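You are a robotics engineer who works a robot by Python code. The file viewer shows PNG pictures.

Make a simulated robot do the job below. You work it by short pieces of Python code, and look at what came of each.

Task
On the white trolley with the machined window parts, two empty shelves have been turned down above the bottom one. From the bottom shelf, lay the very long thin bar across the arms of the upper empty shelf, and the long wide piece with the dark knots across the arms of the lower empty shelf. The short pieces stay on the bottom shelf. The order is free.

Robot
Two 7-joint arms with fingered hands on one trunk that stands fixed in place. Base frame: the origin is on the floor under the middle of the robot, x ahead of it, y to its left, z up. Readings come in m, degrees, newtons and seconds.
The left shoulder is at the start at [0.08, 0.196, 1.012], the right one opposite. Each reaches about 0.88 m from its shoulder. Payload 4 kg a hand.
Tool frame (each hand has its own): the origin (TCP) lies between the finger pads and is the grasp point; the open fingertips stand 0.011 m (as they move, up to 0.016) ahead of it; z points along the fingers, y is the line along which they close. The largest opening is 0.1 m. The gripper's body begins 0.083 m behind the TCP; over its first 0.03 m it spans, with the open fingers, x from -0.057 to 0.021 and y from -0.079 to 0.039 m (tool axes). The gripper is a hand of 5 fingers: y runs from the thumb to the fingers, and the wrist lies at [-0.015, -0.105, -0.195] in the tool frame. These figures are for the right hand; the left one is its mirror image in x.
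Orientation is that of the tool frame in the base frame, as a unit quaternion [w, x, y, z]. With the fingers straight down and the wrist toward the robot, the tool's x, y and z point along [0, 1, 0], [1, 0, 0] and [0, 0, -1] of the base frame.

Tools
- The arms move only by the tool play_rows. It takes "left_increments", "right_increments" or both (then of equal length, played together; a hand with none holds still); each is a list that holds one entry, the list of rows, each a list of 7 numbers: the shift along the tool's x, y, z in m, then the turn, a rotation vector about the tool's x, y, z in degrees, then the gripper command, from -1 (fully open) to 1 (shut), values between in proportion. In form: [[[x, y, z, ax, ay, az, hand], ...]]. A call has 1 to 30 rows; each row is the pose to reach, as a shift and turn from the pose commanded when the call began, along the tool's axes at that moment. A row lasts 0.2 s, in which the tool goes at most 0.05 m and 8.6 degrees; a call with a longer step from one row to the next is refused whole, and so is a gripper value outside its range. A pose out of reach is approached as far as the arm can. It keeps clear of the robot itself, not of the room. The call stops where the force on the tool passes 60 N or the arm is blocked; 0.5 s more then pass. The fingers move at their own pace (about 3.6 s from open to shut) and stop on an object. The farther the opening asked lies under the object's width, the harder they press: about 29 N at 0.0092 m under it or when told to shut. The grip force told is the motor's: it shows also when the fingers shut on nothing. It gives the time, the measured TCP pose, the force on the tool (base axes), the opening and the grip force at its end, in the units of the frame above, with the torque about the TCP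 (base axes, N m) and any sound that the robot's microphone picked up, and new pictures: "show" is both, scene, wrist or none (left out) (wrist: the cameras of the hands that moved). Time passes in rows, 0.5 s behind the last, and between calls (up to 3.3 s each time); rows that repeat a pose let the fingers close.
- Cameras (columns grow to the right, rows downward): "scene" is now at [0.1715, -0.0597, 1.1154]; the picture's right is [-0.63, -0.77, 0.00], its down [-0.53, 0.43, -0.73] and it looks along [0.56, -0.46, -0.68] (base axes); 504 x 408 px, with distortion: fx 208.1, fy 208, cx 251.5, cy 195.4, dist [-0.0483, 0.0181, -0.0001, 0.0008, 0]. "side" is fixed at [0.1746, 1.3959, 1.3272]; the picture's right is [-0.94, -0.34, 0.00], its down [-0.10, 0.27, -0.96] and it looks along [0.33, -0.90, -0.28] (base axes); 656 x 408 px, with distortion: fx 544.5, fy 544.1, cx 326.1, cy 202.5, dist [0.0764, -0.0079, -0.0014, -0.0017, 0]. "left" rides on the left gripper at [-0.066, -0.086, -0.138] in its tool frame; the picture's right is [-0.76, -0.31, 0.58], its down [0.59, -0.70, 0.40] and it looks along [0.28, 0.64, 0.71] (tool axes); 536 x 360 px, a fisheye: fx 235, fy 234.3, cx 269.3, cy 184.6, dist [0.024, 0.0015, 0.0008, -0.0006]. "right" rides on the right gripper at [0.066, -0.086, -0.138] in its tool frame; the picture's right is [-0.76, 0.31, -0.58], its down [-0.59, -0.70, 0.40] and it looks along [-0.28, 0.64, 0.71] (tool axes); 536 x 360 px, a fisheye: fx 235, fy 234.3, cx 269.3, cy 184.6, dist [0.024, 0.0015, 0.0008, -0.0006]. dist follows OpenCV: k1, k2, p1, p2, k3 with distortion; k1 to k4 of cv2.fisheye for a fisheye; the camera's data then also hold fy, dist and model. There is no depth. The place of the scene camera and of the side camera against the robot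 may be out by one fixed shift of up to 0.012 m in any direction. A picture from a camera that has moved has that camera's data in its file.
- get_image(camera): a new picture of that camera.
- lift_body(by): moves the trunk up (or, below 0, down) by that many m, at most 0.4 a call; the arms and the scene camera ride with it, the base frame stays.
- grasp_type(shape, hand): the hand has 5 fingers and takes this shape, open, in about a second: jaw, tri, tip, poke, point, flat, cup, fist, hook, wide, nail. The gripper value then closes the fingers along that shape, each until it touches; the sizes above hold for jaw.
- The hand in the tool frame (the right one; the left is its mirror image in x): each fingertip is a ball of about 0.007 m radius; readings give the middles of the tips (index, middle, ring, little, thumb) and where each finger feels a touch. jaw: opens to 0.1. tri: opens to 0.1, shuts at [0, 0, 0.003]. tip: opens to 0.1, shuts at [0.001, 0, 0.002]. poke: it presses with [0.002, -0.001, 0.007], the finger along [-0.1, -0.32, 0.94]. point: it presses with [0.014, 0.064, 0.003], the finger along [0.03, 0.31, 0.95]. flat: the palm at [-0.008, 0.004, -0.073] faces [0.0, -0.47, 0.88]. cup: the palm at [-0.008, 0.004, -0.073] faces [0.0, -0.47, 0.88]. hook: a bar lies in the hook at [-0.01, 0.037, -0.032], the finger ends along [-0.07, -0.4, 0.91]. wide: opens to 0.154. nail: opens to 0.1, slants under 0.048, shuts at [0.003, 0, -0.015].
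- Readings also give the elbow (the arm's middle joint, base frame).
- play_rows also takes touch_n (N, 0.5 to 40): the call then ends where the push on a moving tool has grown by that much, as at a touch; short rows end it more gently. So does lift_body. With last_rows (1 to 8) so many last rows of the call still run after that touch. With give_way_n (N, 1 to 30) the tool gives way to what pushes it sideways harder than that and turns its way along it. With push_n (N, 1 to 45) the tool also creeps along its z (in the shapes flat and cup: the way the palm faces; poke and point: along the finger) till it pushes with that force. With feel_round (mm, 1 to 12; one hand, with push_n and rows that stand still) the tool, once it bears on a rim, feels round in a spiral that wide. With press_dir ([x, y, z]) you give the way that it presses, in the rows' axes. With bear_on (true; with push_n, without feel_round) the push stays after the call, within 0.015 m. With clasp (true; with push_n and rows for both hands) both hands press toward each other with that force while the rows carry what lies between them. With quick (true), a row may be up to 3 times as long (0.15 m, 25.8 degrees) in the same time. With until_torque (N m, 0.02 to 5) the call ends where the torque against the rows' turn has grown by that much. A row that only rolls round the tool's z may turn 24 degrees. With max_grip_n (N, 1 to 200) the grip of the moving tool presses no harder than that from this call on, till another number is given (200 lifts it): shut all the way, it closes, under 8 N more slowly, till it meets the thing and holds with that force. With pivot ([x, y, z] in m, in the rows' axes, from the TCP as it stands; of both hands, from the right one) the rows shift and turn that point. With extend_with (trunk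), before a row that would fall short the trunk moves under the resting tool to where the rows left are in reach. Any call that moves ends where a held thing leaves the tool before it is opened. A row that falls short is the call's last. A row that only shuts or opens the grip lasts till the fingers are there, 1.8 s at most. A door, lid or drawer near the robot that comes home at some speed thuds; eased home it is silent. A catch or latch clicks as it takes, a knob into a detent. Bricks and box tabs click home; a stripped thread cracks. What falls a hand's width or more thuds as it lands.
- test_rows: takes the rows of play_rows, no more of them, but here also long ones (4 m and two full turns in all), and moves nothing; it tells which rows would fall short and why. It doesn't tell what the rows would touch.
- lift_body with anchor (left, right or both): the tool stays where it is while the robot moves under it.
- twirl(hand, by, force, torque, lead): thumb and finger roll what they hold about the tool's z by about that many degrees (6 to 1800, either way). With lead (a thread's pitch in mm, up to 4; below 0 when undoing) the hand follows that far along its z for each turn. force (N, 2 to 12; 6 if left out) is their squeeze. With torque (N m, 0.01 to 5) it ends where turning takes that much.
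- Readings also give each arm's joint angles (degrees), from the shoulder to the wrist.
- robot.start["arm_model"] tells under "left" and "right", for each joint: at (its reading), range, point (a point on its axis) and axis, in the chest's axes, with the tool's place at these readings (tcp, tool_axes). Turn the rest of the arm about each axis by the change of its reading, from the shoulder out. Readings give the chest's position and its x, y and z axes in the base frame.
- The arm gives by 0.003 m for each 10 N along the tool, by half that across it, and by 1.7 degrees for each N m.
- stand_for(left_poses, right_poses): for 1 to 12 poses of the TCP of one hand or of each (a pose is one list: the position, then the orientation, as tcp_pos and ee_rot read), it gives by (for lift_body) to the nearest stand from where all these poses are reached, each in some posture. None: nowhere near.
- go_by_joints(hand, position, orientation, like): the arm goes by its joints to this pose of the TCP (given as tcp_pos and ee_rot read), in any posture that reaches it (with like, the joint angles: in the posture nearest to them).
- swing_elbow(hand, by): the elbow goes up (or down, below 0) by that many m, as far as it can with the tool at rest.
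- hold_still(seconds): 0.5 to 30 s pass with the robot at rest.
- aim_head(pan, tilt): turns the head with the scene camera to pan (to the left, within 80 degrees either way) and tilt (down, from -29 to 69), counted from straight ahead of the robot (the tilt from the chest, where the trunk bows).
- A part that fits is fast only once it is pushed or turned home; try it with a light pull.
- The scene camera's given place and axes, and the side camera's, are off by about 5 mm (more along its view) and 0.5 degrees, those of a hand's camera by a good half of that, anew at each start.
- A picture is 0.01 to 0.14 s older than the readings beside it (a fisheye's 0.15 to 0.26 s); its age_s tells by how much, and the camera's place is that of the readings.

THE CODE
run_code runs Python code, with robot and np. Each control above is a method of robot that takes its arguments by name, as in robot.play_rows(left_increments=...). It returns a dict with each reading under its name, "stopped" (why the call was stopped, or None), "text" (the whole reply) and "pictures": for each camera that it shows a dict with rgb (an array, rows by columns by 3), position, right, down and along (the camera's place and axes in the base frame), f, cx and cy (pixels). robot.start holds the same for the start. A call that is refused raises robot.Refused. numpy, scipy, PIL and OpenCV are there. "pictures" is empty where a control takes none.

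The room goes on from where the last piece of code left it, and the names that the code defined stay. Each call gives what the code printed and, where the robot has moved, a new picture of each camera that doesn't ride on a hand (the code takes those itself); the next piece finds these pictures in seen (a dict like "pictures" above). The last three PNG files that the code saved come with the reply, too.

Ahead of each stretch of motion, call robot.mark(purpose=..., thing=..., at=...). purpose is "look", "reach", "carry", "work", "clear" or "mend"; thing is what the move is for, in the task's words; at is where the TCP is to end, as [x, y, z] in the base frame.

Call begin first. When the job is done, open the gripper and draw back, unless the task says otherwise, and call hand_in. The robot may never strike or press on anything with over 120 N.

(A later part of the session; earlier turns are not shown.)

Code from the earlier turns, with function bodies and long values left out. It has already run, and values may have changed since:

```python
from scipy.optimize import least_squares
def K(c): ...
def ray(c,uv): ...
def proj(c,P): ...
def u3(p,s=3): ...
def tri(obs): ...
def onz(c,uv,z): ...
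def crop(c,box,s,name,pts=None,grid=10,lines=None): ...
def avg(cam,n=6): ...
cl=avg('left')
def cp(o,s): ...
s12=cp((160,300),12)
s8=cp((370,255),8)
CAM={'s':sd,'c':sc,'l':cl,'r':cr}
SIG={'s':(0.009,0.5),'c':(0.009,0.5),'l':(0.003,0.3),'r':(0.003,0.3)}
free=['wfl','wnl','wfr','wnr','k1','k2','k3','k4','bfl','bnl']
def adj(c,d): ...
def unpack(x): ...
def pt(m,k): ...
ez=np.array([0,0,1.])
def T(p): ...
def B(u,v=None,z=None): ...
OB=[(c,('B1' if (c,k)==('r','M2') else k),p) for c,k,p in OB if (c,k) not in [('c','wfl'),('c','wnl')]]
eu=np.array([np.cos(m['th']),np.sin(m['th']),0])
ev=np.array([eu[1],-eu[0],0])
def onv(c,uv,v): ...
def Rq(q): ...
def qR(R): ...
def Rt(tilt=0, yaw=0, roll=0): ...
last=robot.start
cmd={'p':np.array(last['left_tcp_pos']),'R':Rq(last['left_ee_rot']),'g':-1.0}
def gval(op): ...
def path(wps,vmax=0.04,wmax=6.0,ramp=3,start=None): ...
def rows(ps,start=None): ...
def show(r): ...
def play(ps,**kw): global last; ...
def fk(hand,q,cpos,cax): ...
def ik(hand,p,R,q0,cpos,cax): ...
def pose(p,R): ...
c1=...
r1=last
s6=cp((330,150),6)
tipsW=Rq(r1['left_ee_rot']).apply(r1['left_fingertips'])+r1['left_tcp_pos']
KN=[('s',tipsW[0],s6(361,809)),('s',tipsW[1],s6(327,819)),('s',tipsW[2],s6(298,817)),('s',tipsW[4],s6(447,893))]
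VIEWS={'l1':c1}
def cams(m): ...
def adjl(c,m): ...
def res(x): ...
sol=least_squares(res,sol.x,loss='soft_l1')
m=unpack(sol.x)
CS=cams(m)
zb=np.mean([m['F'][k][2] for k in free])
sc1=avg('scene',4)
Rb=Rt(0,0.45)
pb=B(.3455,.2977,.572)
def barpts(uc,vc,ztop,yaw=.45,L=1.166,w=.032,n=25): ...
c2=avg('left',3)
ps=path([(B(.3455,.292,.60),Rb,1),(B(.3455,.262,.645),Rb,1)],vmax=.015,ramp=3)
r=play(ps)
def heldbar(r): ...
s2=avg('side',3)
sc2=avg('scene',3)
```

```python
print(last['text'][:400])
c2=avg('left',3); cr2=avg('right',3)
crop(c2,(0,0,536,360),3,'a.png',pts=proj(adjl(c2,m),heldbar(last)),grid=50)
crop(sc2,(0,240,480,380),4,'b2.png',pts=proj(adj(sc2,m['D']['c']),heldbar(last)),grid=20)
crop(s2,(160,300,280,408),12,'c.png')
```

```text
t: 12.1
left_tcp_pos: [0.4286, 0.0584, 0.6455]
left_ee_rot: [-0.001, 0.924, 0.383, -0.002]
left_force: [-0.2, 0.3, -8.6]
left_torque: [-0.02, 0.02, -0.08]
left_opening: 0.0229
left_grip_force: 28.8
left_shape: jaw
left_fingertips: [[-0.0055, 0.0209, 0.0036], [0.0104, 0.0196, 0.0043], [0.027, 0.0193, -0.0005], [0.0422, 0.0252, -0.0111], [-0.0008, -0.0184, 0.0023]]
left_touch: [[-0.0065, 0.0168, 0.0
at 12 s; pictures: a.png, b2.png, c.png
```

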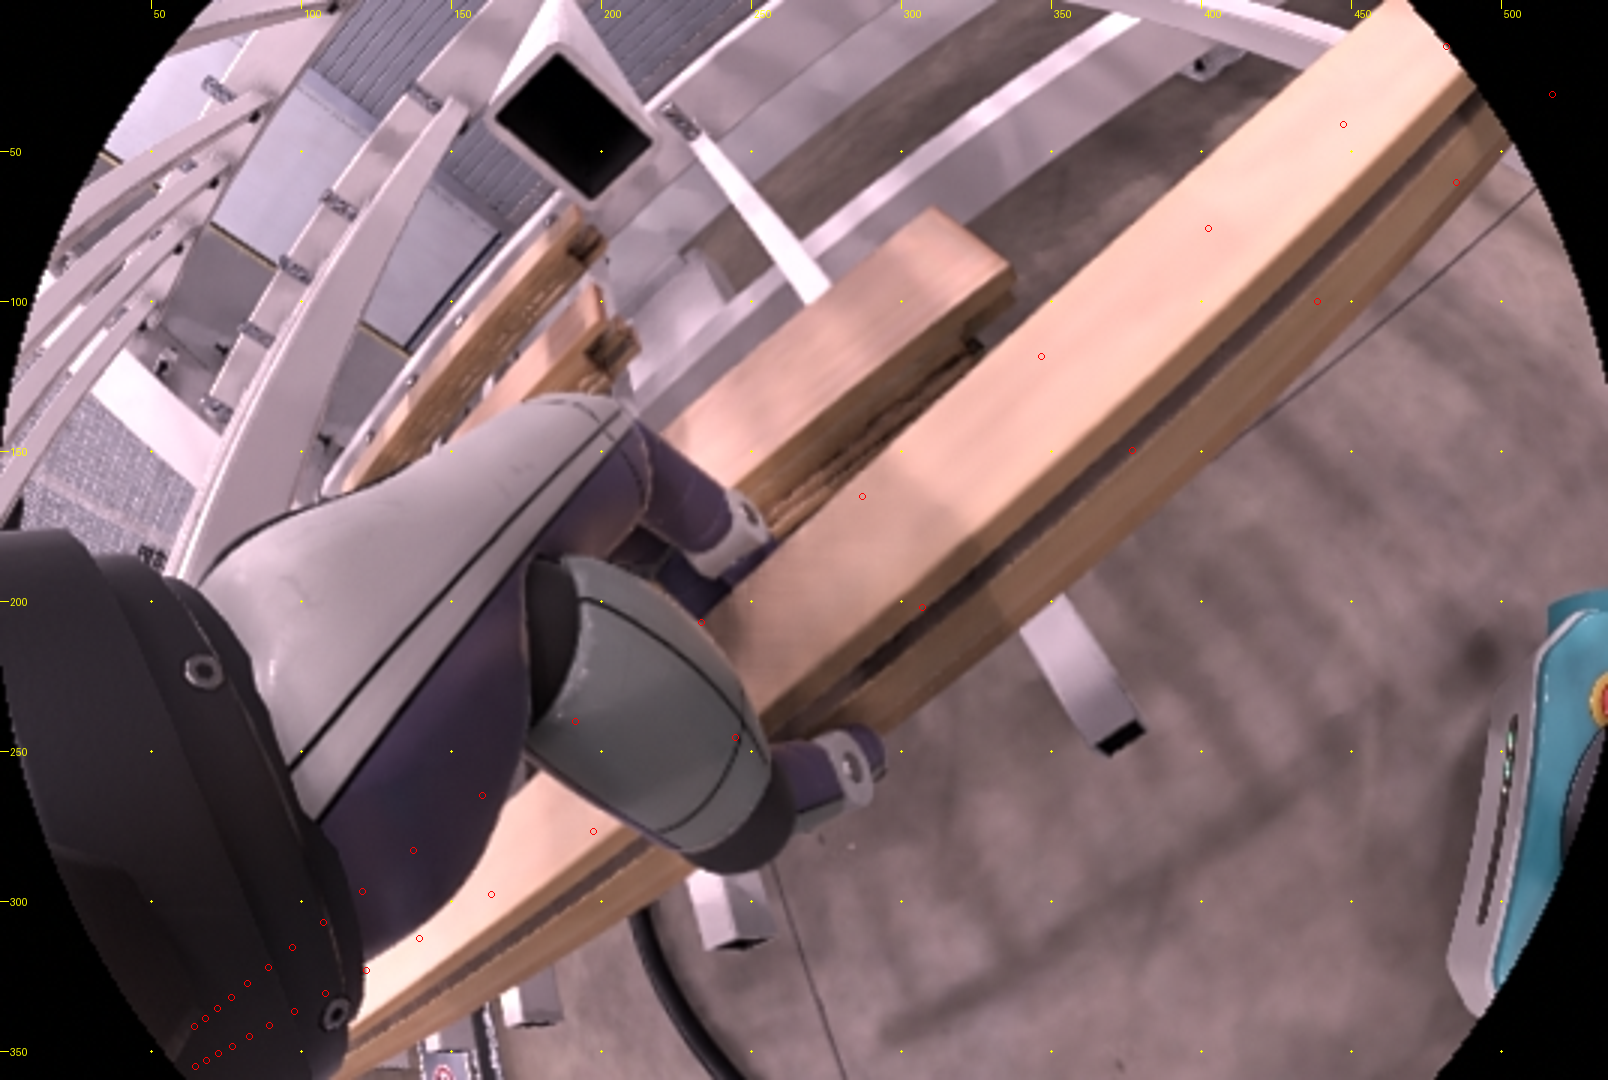

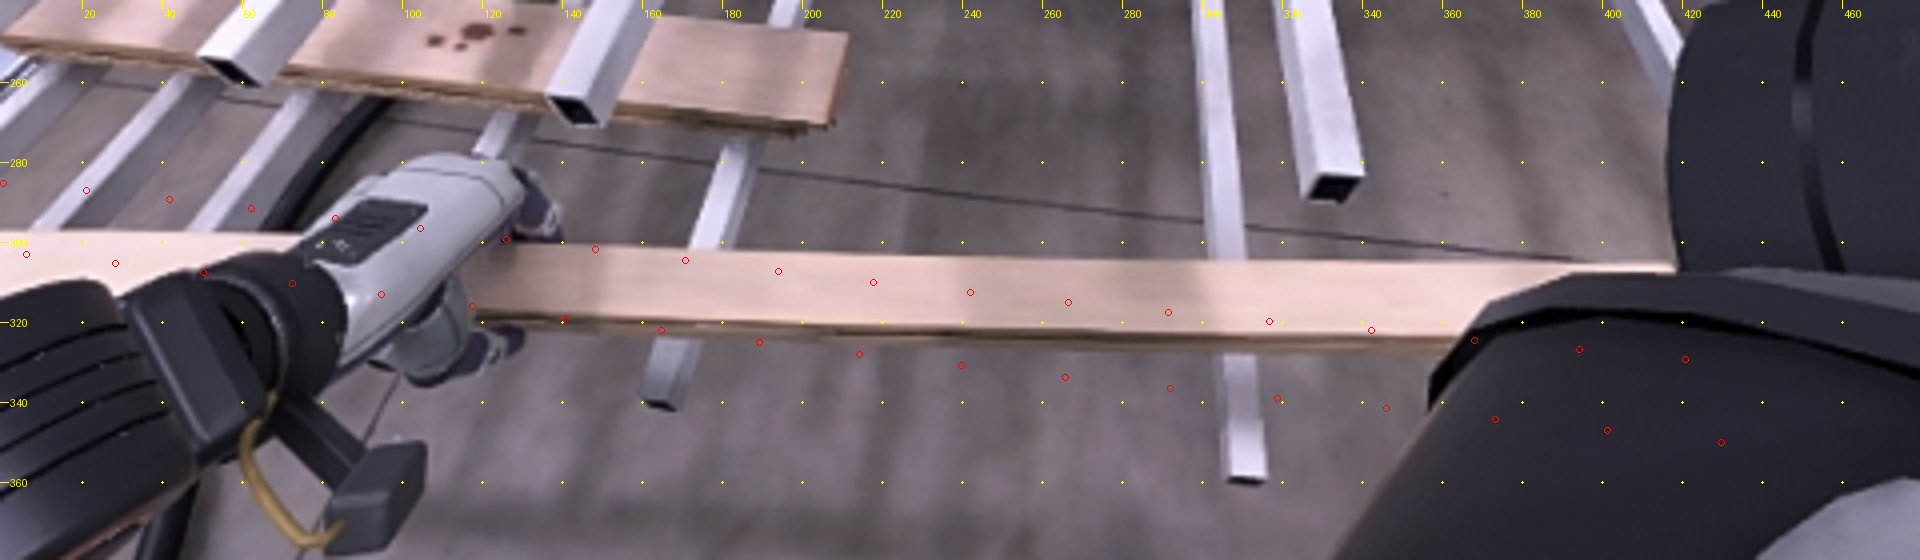

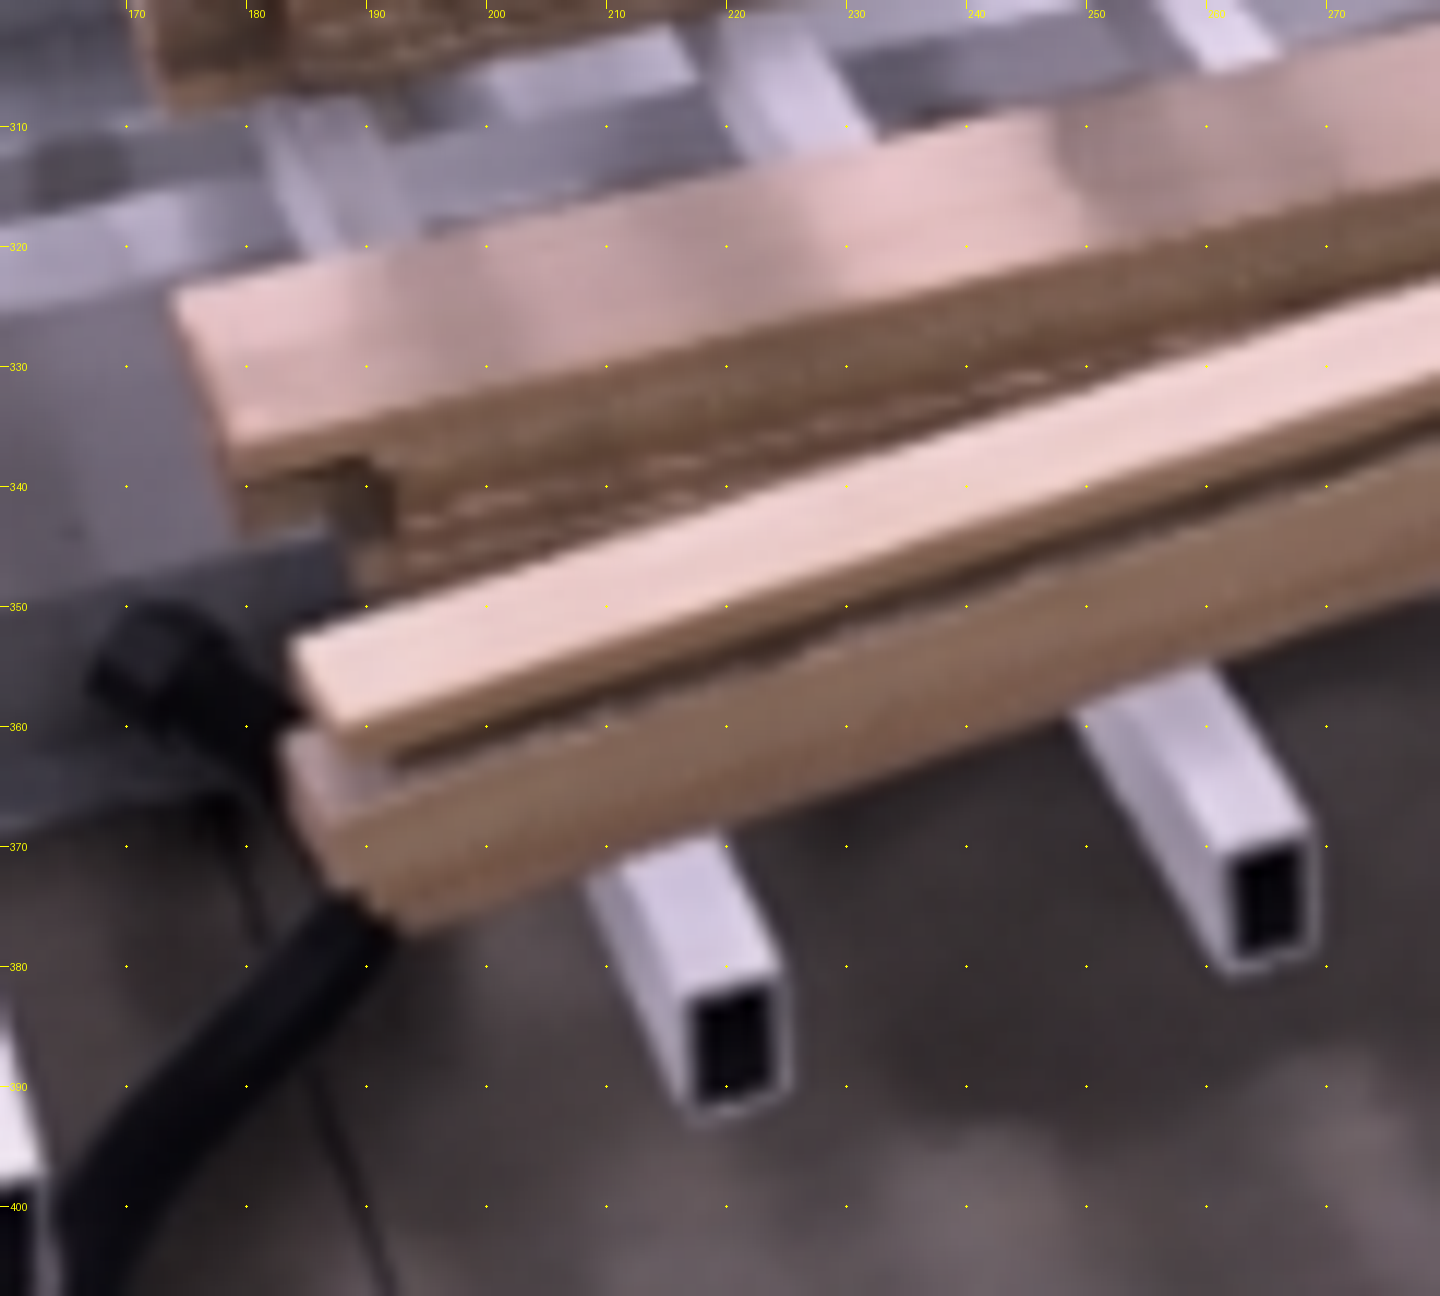

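```python
def axes(x):
    # x: u,v,z of top middle, yaw(+ = left end toward robot), pitch(+ = left end up), roll(+ = far edge up), degrees
    y,p,ro=np.radians(x[3:6])
    a=np.cos(p)*(np.cos(y)*eu-np.sin(y)*ev)+np.sin(p)*ez
    b=np.sin(y)*eu+np.cos(y)*ev; n=np.cross(b,a)
    return B(x[0],x[1],x[2]),a,np.cos(ro)*b+np.sin(ro)*n,np.cos(ro)*n-np.sin(ro)*b
def fitbox(edges,corners,x0,L,w):
    def f(x):
        c0,a,b,n=axes(x); r=[]
        for c,side,p in edges:
            o,d=ray(c,p); q=c0+b*side*w/2; nn=np.cross(a,q-o); nn/=np.linalg.norm(nn); r.append(nn@d*c['f'])
        for c,e,side,p in corners: r+=list(proj(c,c0+a*e*L/2+b*side*w/2)[0]-p)
        r.append(x[5]*.1)
        return np.array(r)
    s=least_squares(f,x0); c0,a,b,n=axes(s.x)
    print('pose',s.x,'rms',np.sqrt(np.mean(s.fun**2)).round(2),'left end',T(c0+a*L/2),'right end',T(c0-a*L/2)); return s.x
cL=adjl(c2,m); cC=adj(sc2,m['D']['c']); cS=CS['s']; g4=cp((0,240),4); h4=cp((140,180),4)
E=[(cC,1,g4(0,228)),(cC,1,g4(250,234)),(cC,1,g4(600,246)),(cC,1,g4(1000,257)),(cC,1,g4(1500,263)),(cC,-1,g4(600,314)),(cC,-1,g4(1000,330)),(cC,-1,g4(1400,338)),
(cS,1,s12(1439,277)),(cS,-1,s12(1439,367)),(cS,1,h4(1600,256)),(cS,-1,h4(1600,275)),
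(cL,1,u3((1000,334))),(cL,1,u3((1300,72))),(cL,1,u3((800,517))),(cL,-1,u3((1000,504))),(cL,-1,u3((1300,230)))]
xb=fitbox(E,[(cS,1,1,s12(292,641)),(cS,1,-1,s12(334,725))],[.35,.26,.674,0,0,0],1.166,.032)
```

```text
pose [ 0.3523  0.2615  0.6773  3.5016 -3.0963 -0.5058] rms 0.62 left end [0.9334 0.226  0.6459] right end [-0.2287  0.2971  0.7088]
at 12 s; pictures: none, as the robot has not moved
```

```python
def inhand(x,r):
    c0,a,b,n=axes(x); Ri=Rq(r['left_ee_rot']).inv(); return [Ri.apply(c0-r['left_tcp_pos']),Ri.apply(a),Ri.apply(b),Ri.apply(n)]
HB=inhand(xb,last)
def boxpts(c0,a,b,L,w,n=25): return [c0+a*s+b*dv for s in np.linspace(-L/2,L/2,n) for dv in (-w/2,w/2)]
def held(r,H,L,w):
    R=Rq(r['left_ee_rot']); return boxpts(R.apply(H[0])+r['left_tcp_pos'],R.apply(H[1]),R.apply(H[2]),L,w)
cnt=[0]
def look(pts,sbox=(120,100,620,408),cbox=(0,0,504,408)):
    global cS,cC,cL
    cS=adj(avg('side',3),m['D']['s']); cC=adj(avg('scene',3),m['D']['c']); cL=adjl(avg('left',3),m); cnt[0]+=1
    crop(cL,(0,0,536,360),3,f'l{cnt[0]}.png',pts=proj(cL,pts),grid=0)
    vis=[p for p in pts if (p-cC['position'])@cC['along']/np.linalg.norm(p-cC['position'])>.5]
    crop(cC,cbox,3,f'c{cnt[0]}.png',pts=proj(cC,vis) if vis else None,grid=0)
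    crop(cS,sbox,3,f's{cnt[0]}.png',pts=proj(cS,pts),grid=0)
Rc=Rt(0,-3.05,3.1)
ps=path([(B(.35,.258,.685),Rc,1)],vmax=.015,wmax=1.2,ramp=2)
r=play(ps); look(held(r,HB,1.166,.032))
```

```text
stopped: None t 13.7
tcp uvz [0.3481 0.2569 0.6854] rot vs R0 (tool axes) [-0.204   2.8934  2.9498]
F uvz [-0.0002 -0.1414 -7.3   ] Tq uvz [-0.0071 -0.0071  0.03  ] open 0.0229 grip 29.3
joints [79.1, 53.4, -92.5, 134.2, 39.4, -56.9, 42.2] elbow [ 0.5255 -0.1149  0.9235]
R tcp [0.2343 0.5946 1.2415] R elbow [-0.02    0.4932  1.173 ] RF [-0.1, 0.1, 0.6] chest [0.062, -0.0008, 1.0156] [0.2027, 0.0001, 0.9792]
{'left_fingertips': [[-0.0055, 0.0209, 0.0036], [0.0104, 0.0196, 0.0043], [0.0271, 0.0197, -0.0001], [0.0422, 0.0252, -0.0111], [-0.0008, -0.0184, 0.0023]], 'left_touch': [[-0.0062, 0.017, 0.0039], [0.0106, 0.0163, 0.0034], [0.0267, 0.015, -0.0002], None, [-0.0007, -0.0149, 0.002]]}
at 14 s; pictures: scene, side, l1.png, c1.png, s1.png
```

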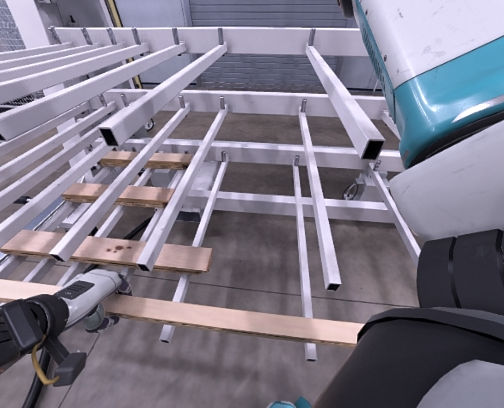

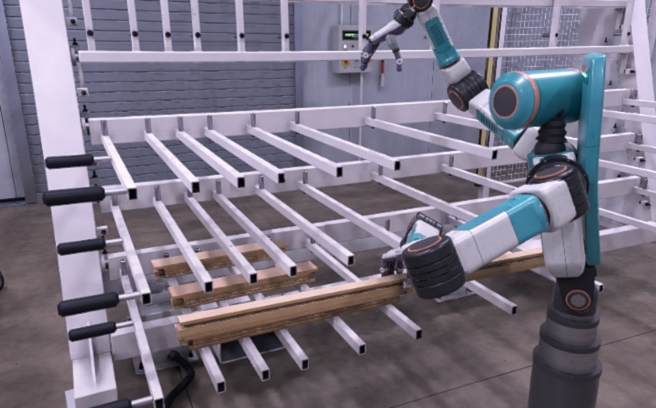

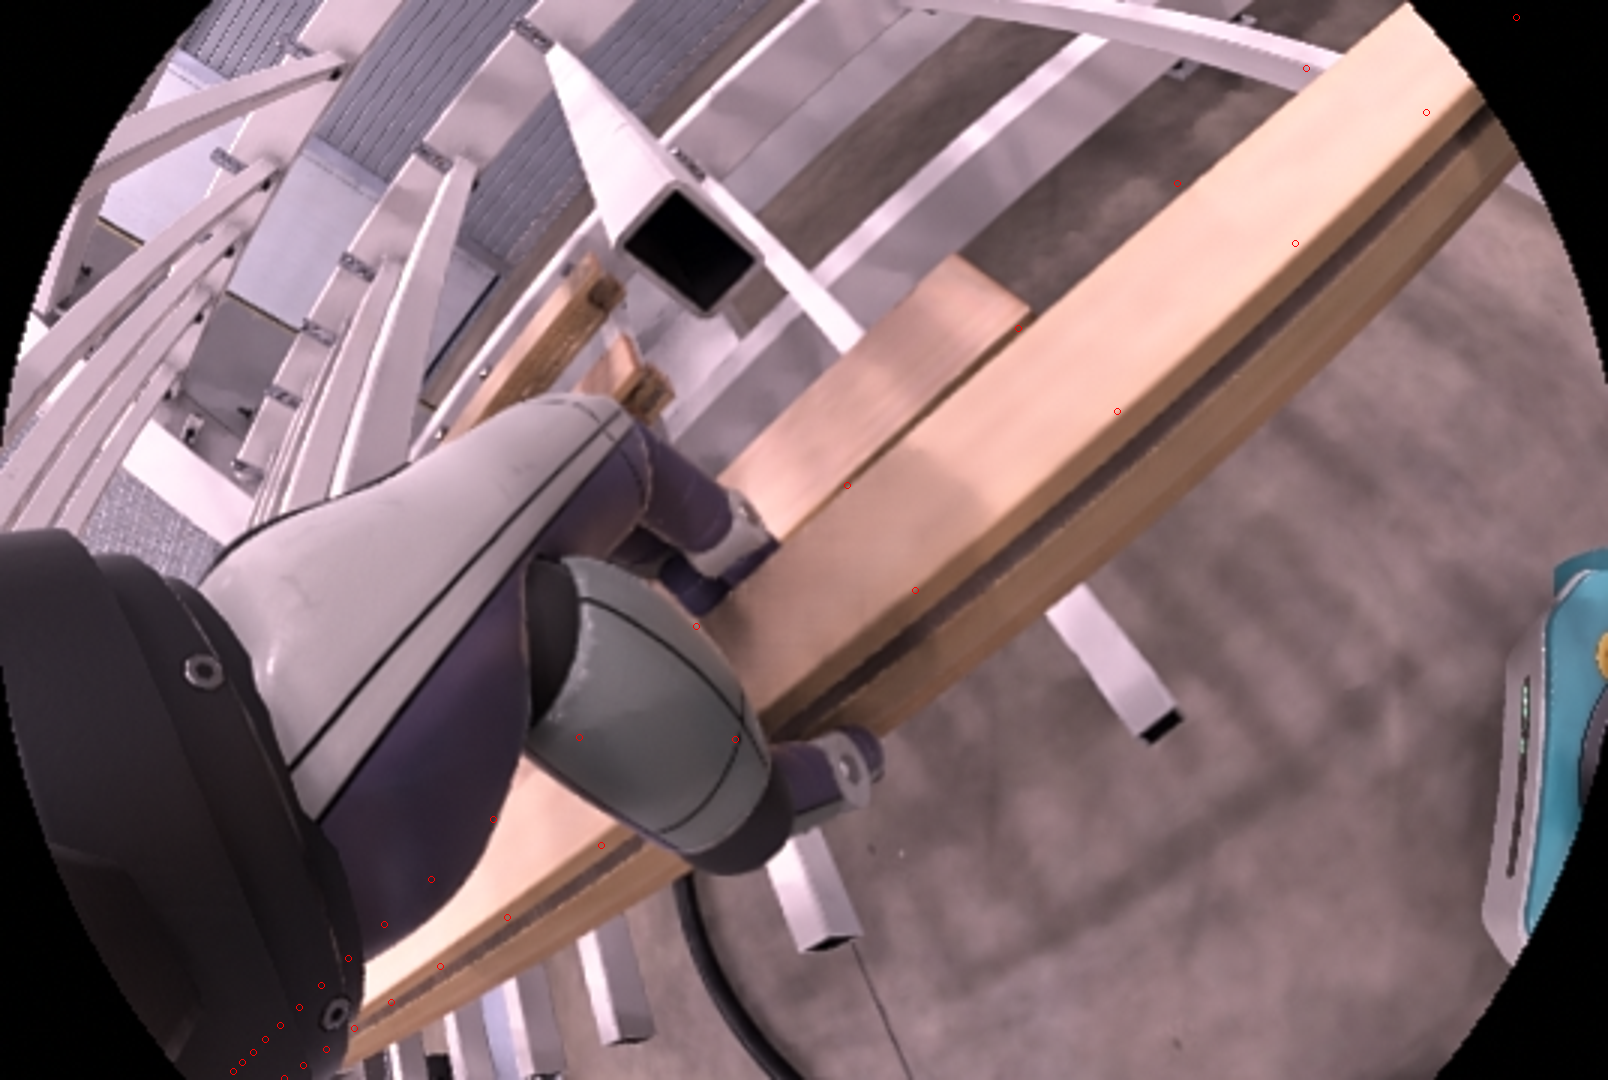

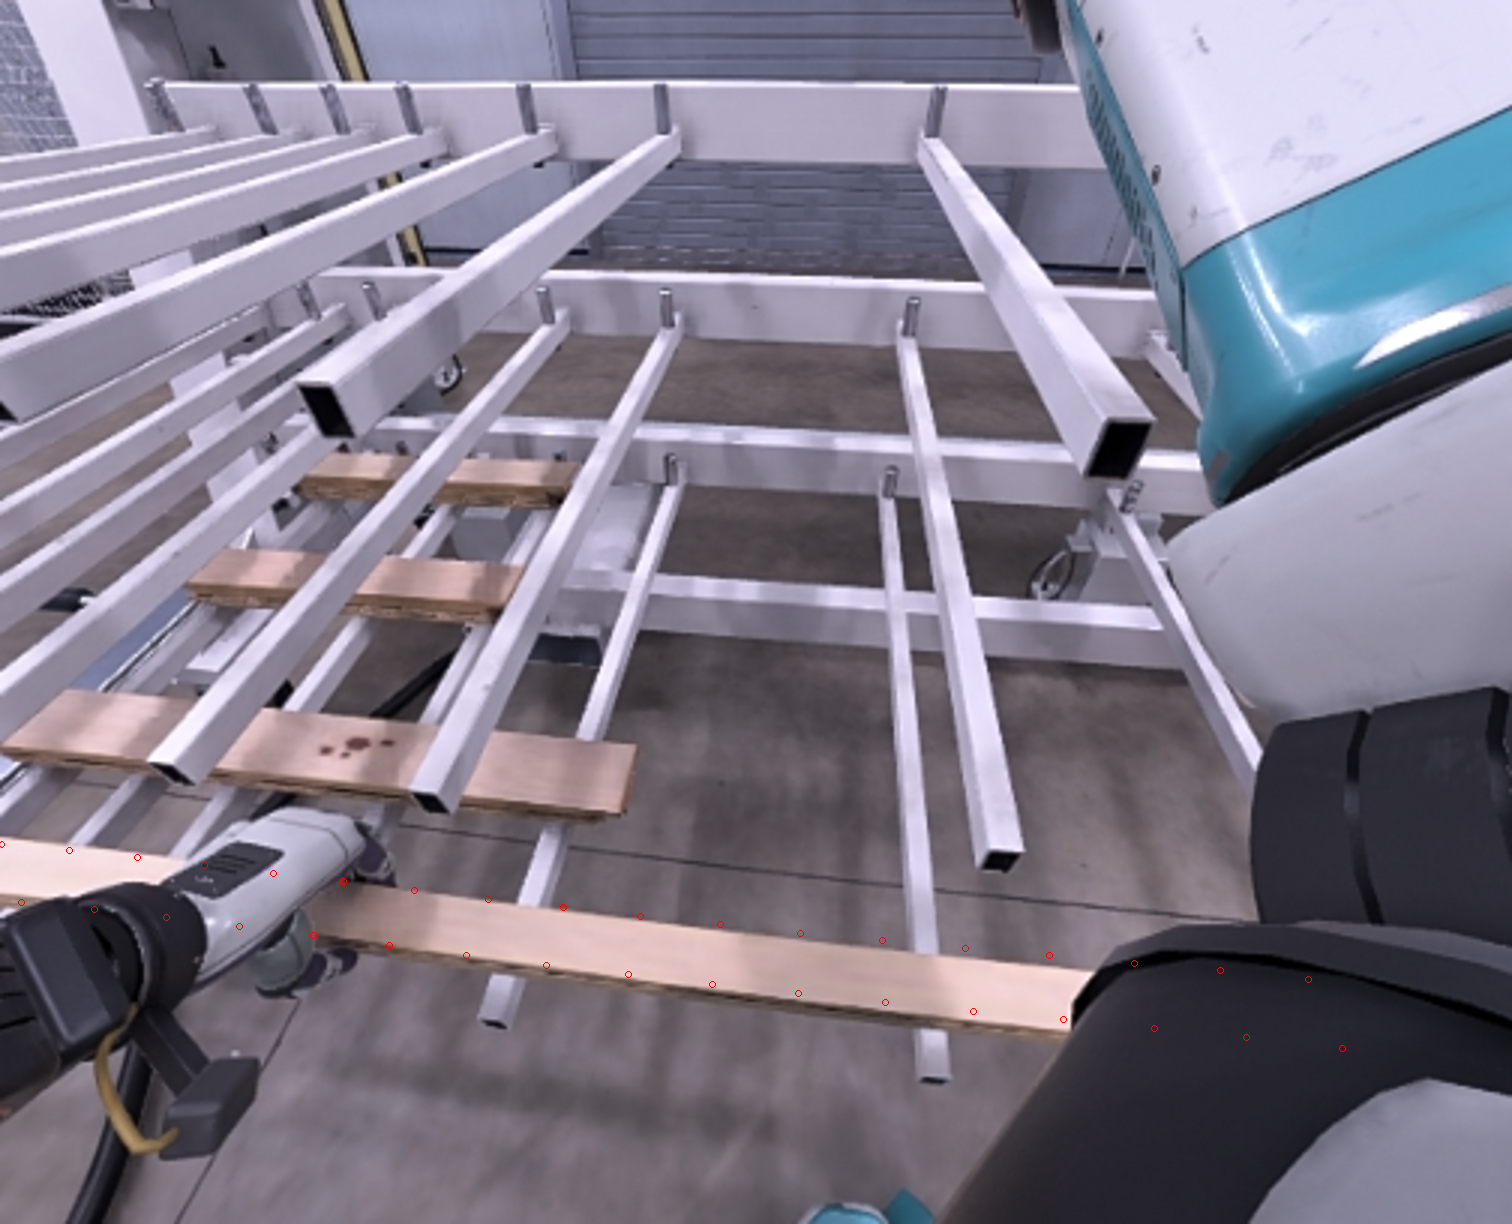

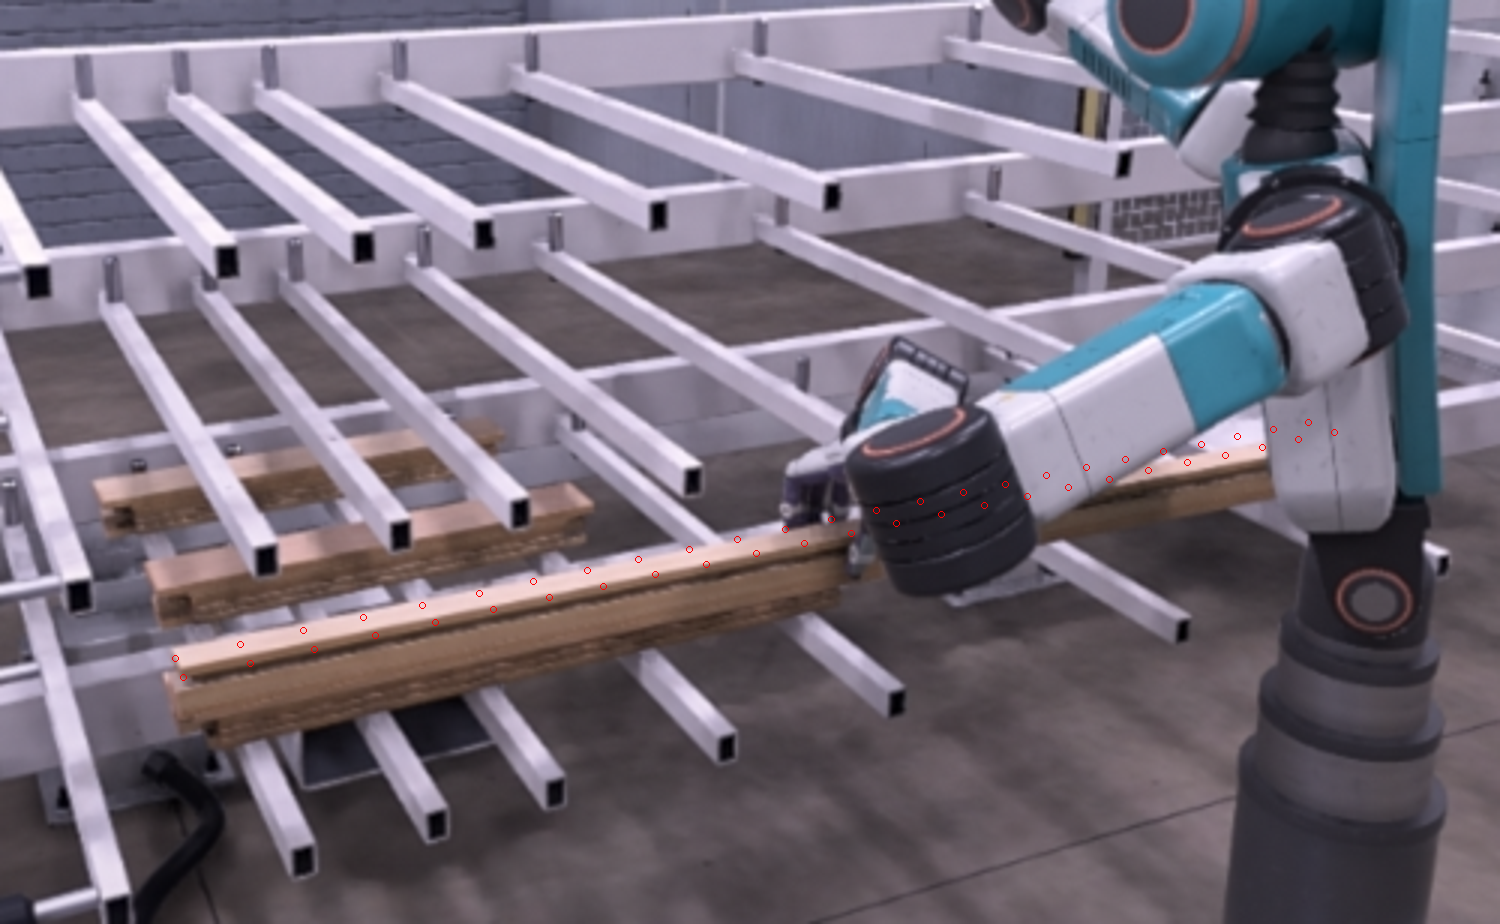

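```python
r=robot.lift_body(by=0.18); last=r; show(r); print(r['trunk travel left (down, up)'])
look(held(r,HB,1.166,.032),sbox=(100,0,640,360))
```

```text
stopped: None t 16.4
tcp uvz [0.3488 0.2585 0.8646] rot vs R0 (tool axes) [0.0079 2.981  2.9498]
F uvz [ 0.2833  0.4239 -8.    ] Tq uvz [ 0.0282 -0.0566 -0.02  ] open 0.0228 grip 28.7
joints [51.1, 48.3, -67.0, 126.3, 44.7, -64.2, 24.4] elbow [ 0.4694 -0.142   1.0333]
R tcp [0.2373 0.5959 1.4203] R elbow [-0.001   0.4577  1.3495] RF [0.1, -1.0, -0.3] chest [0.0194, 0.0002, 1.1958] [0.0626, 0.0001, 0.998]
{'left_fingertips': [[-0.0064, 0.0203, 0.0045], [0.0104, 0.0196, 0.0043], [0.0271, 0.0197, -0.0001], [0.0422, 0.0252, -0.0111], [-0.0002, -0.0197, 0.0025]], 'left_touch': [[-0.0059, 0.016, 0.0042], [0.0105, 0.0163, 0.0029], [0.0266, 0.0145, -0.0004], None, [-0.0005, -0.0146, 0.0022]]}
[-0.392, 0.354]
at 16 s; pictures: scene, side, l2.png, c2.png, s2.png
```

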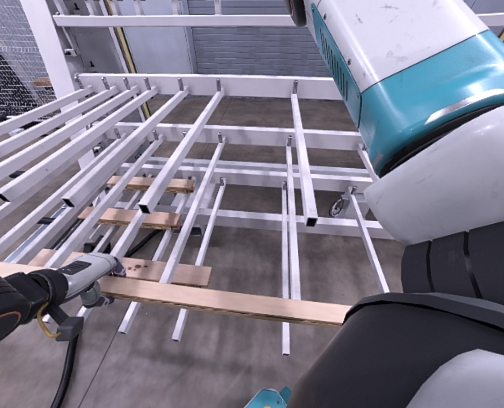

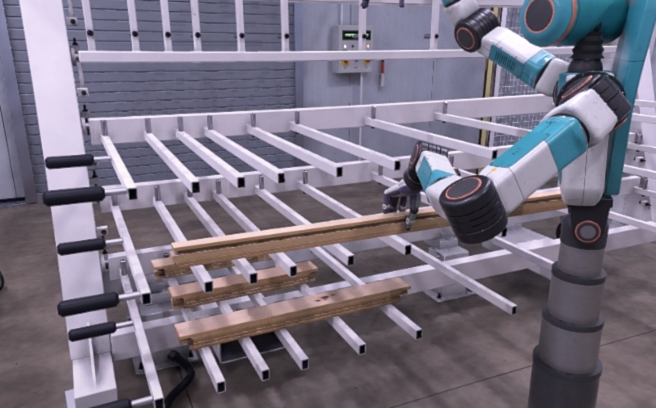

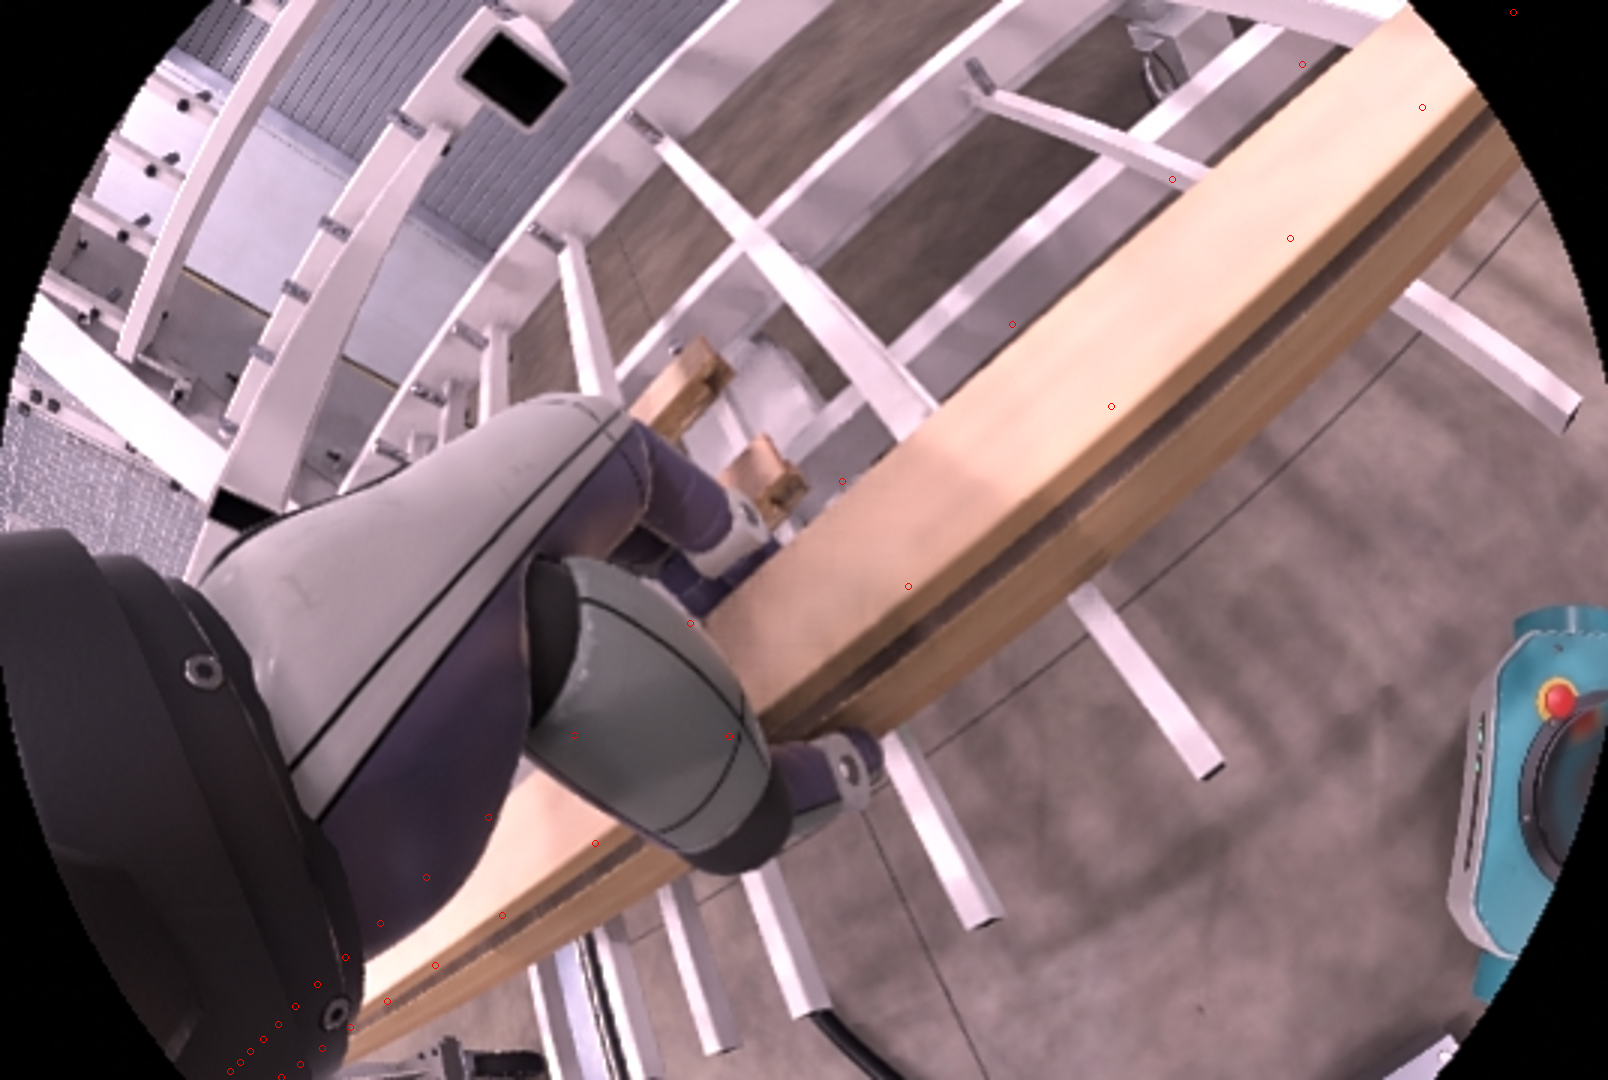

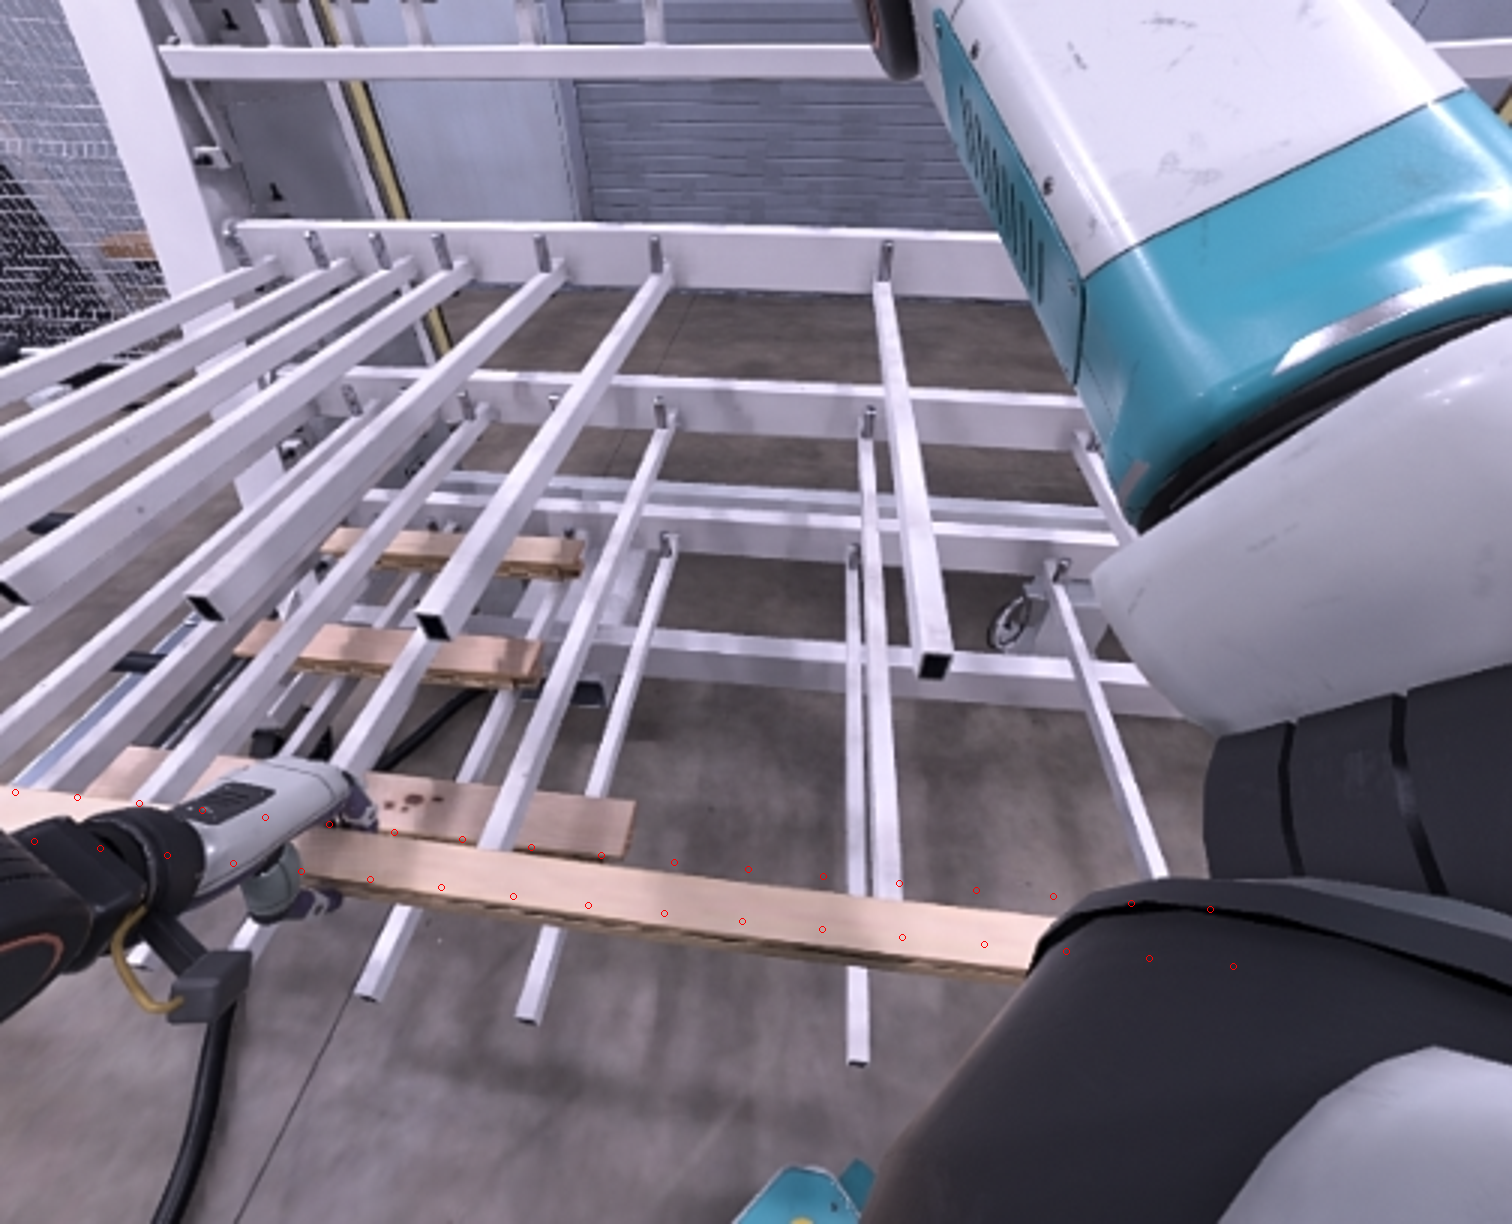

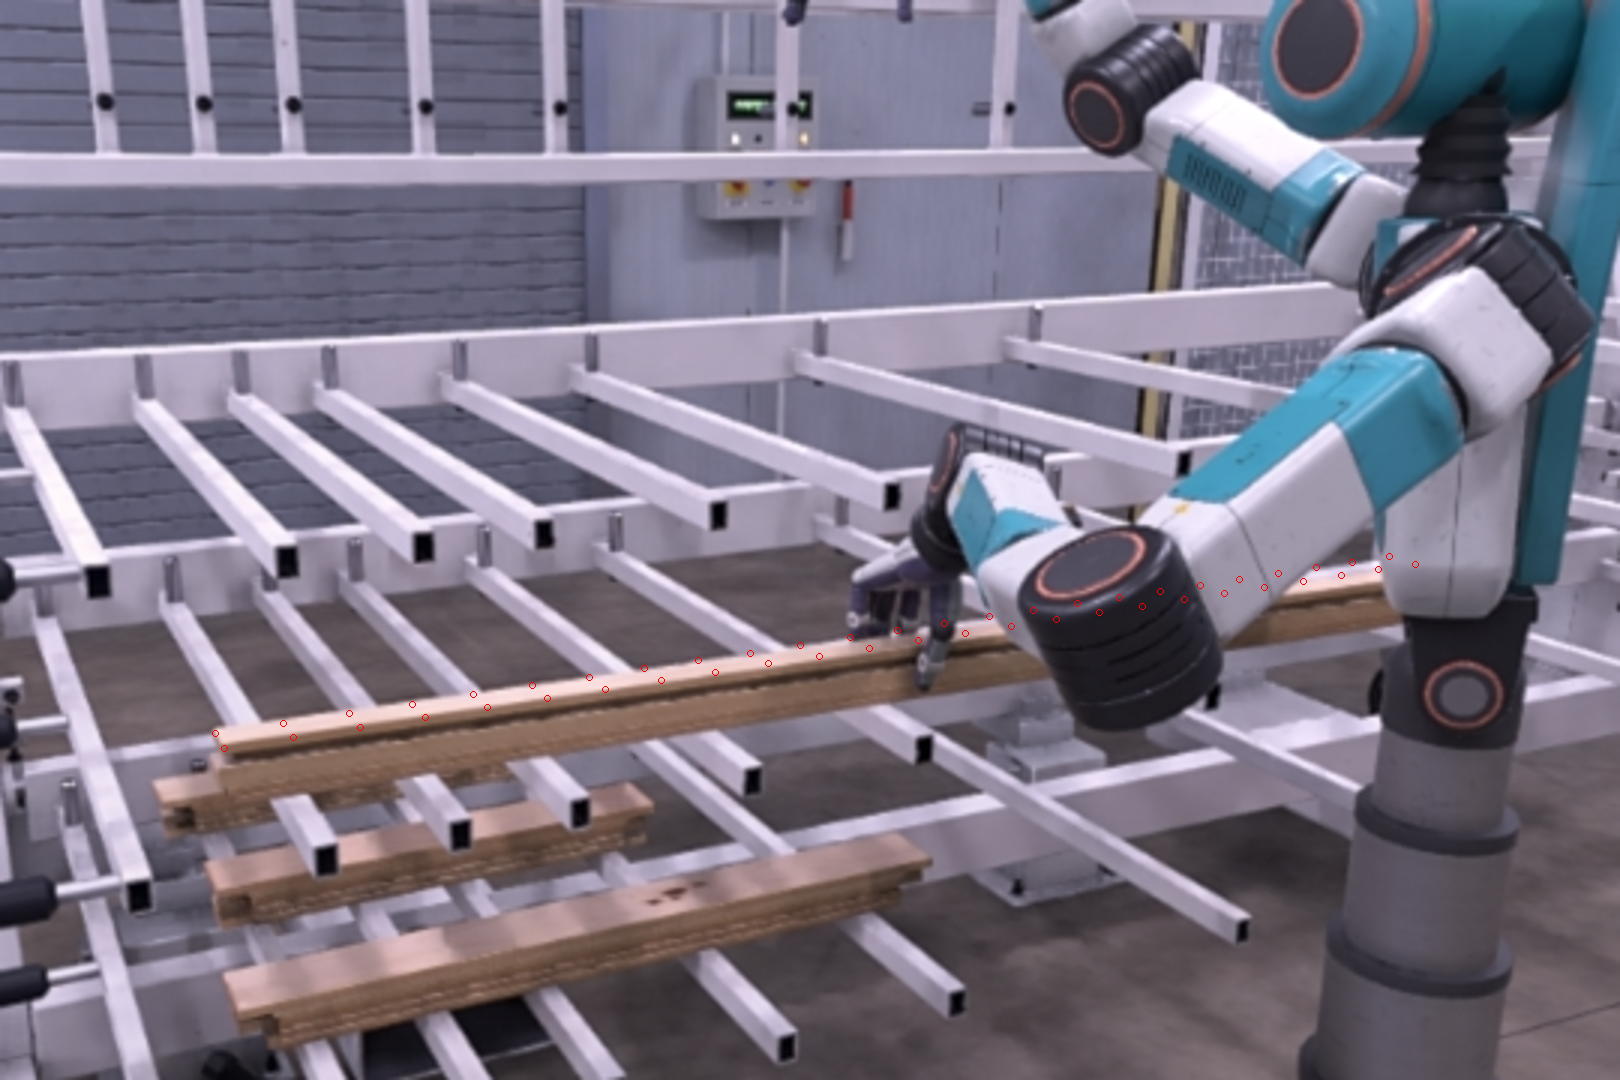

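```python
cmd['p']=cmd['p']+np.array([0,0,.18])
Rc=Rt(0,-2.6,2.3)
wp=[(B(.362,.31,.98),Rc,1),(B(.37,.345,1.075),Rc,1),(B(.374,.46,1.085),Rc,1),(B(.376,.55,1.048),Rc,1)]
ps=path(wp,vmax=.028,ramp=4); print(len(ps))
t=robot.test_rows(left_increments=[rows(ps)])['text'];print(t)
if t.startswith('every'):
    robot.mark(purpose='carry',thing='very long thin bar',at=[float(x) for x in B(.376,.55,1.024)])
    r=play(ps); look(held(r,HB,1.166,.032),sbox=(60,0,600,300))
```

```text
20
every row is in reach
left fingertips at the last pose, as now bent (base frame): [[0.662, -0.143, 1.044], [0.674, -0.132, 1.044], [0.686, -0.121, 1.049], [0.7, -0.115, 1.061], [0.639, -0.11, 1.046]]
stopped: None t 21.5
tcp uvz [0.3736 0.5502 1.0475] rot vs R0 (tool axes) [0.1465 2.0457 2.588 ]
F uvz [-0.7073 -0.1406 -7.7   ] Tq uvz [-0.0354 -0.0353  0.    ] open 0.0227 grip 29.2
joints [84.7, 2.3, -63.0, 61.0, 63.3, -71.7, 4.7] elbow [0.3995 0.1396 1.1561]
R tcp [0.2362 0.5955 1.4218] R elbow [-0.0024  0.4536  1.3475] RF [-0.1, 0.4, -0.2] chest [0.0195, -0.0002, 1.1956] [0.0628, -0.0002, 0.998]
{'left_fingertips': [[-0.0064, 0.0203, 0.0045], [0.0121, 0.0204, 0.0033], [0.0276, 0.0204, -0.0002], [0.0422, 0.0252, -0.0111], [-0.0002, -0.0197, 0.0031]], 'left_touch': [[-0.0062, 0.0157, 0.0039], [0.0109, 0.015, 0.0025], [0.0285, 0.0151, 0.0], None, [0.0002, -0.0149, 0.0032]]}
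at 21 s; pictures: scene, side, l3.png, c3.png, s3.png
```

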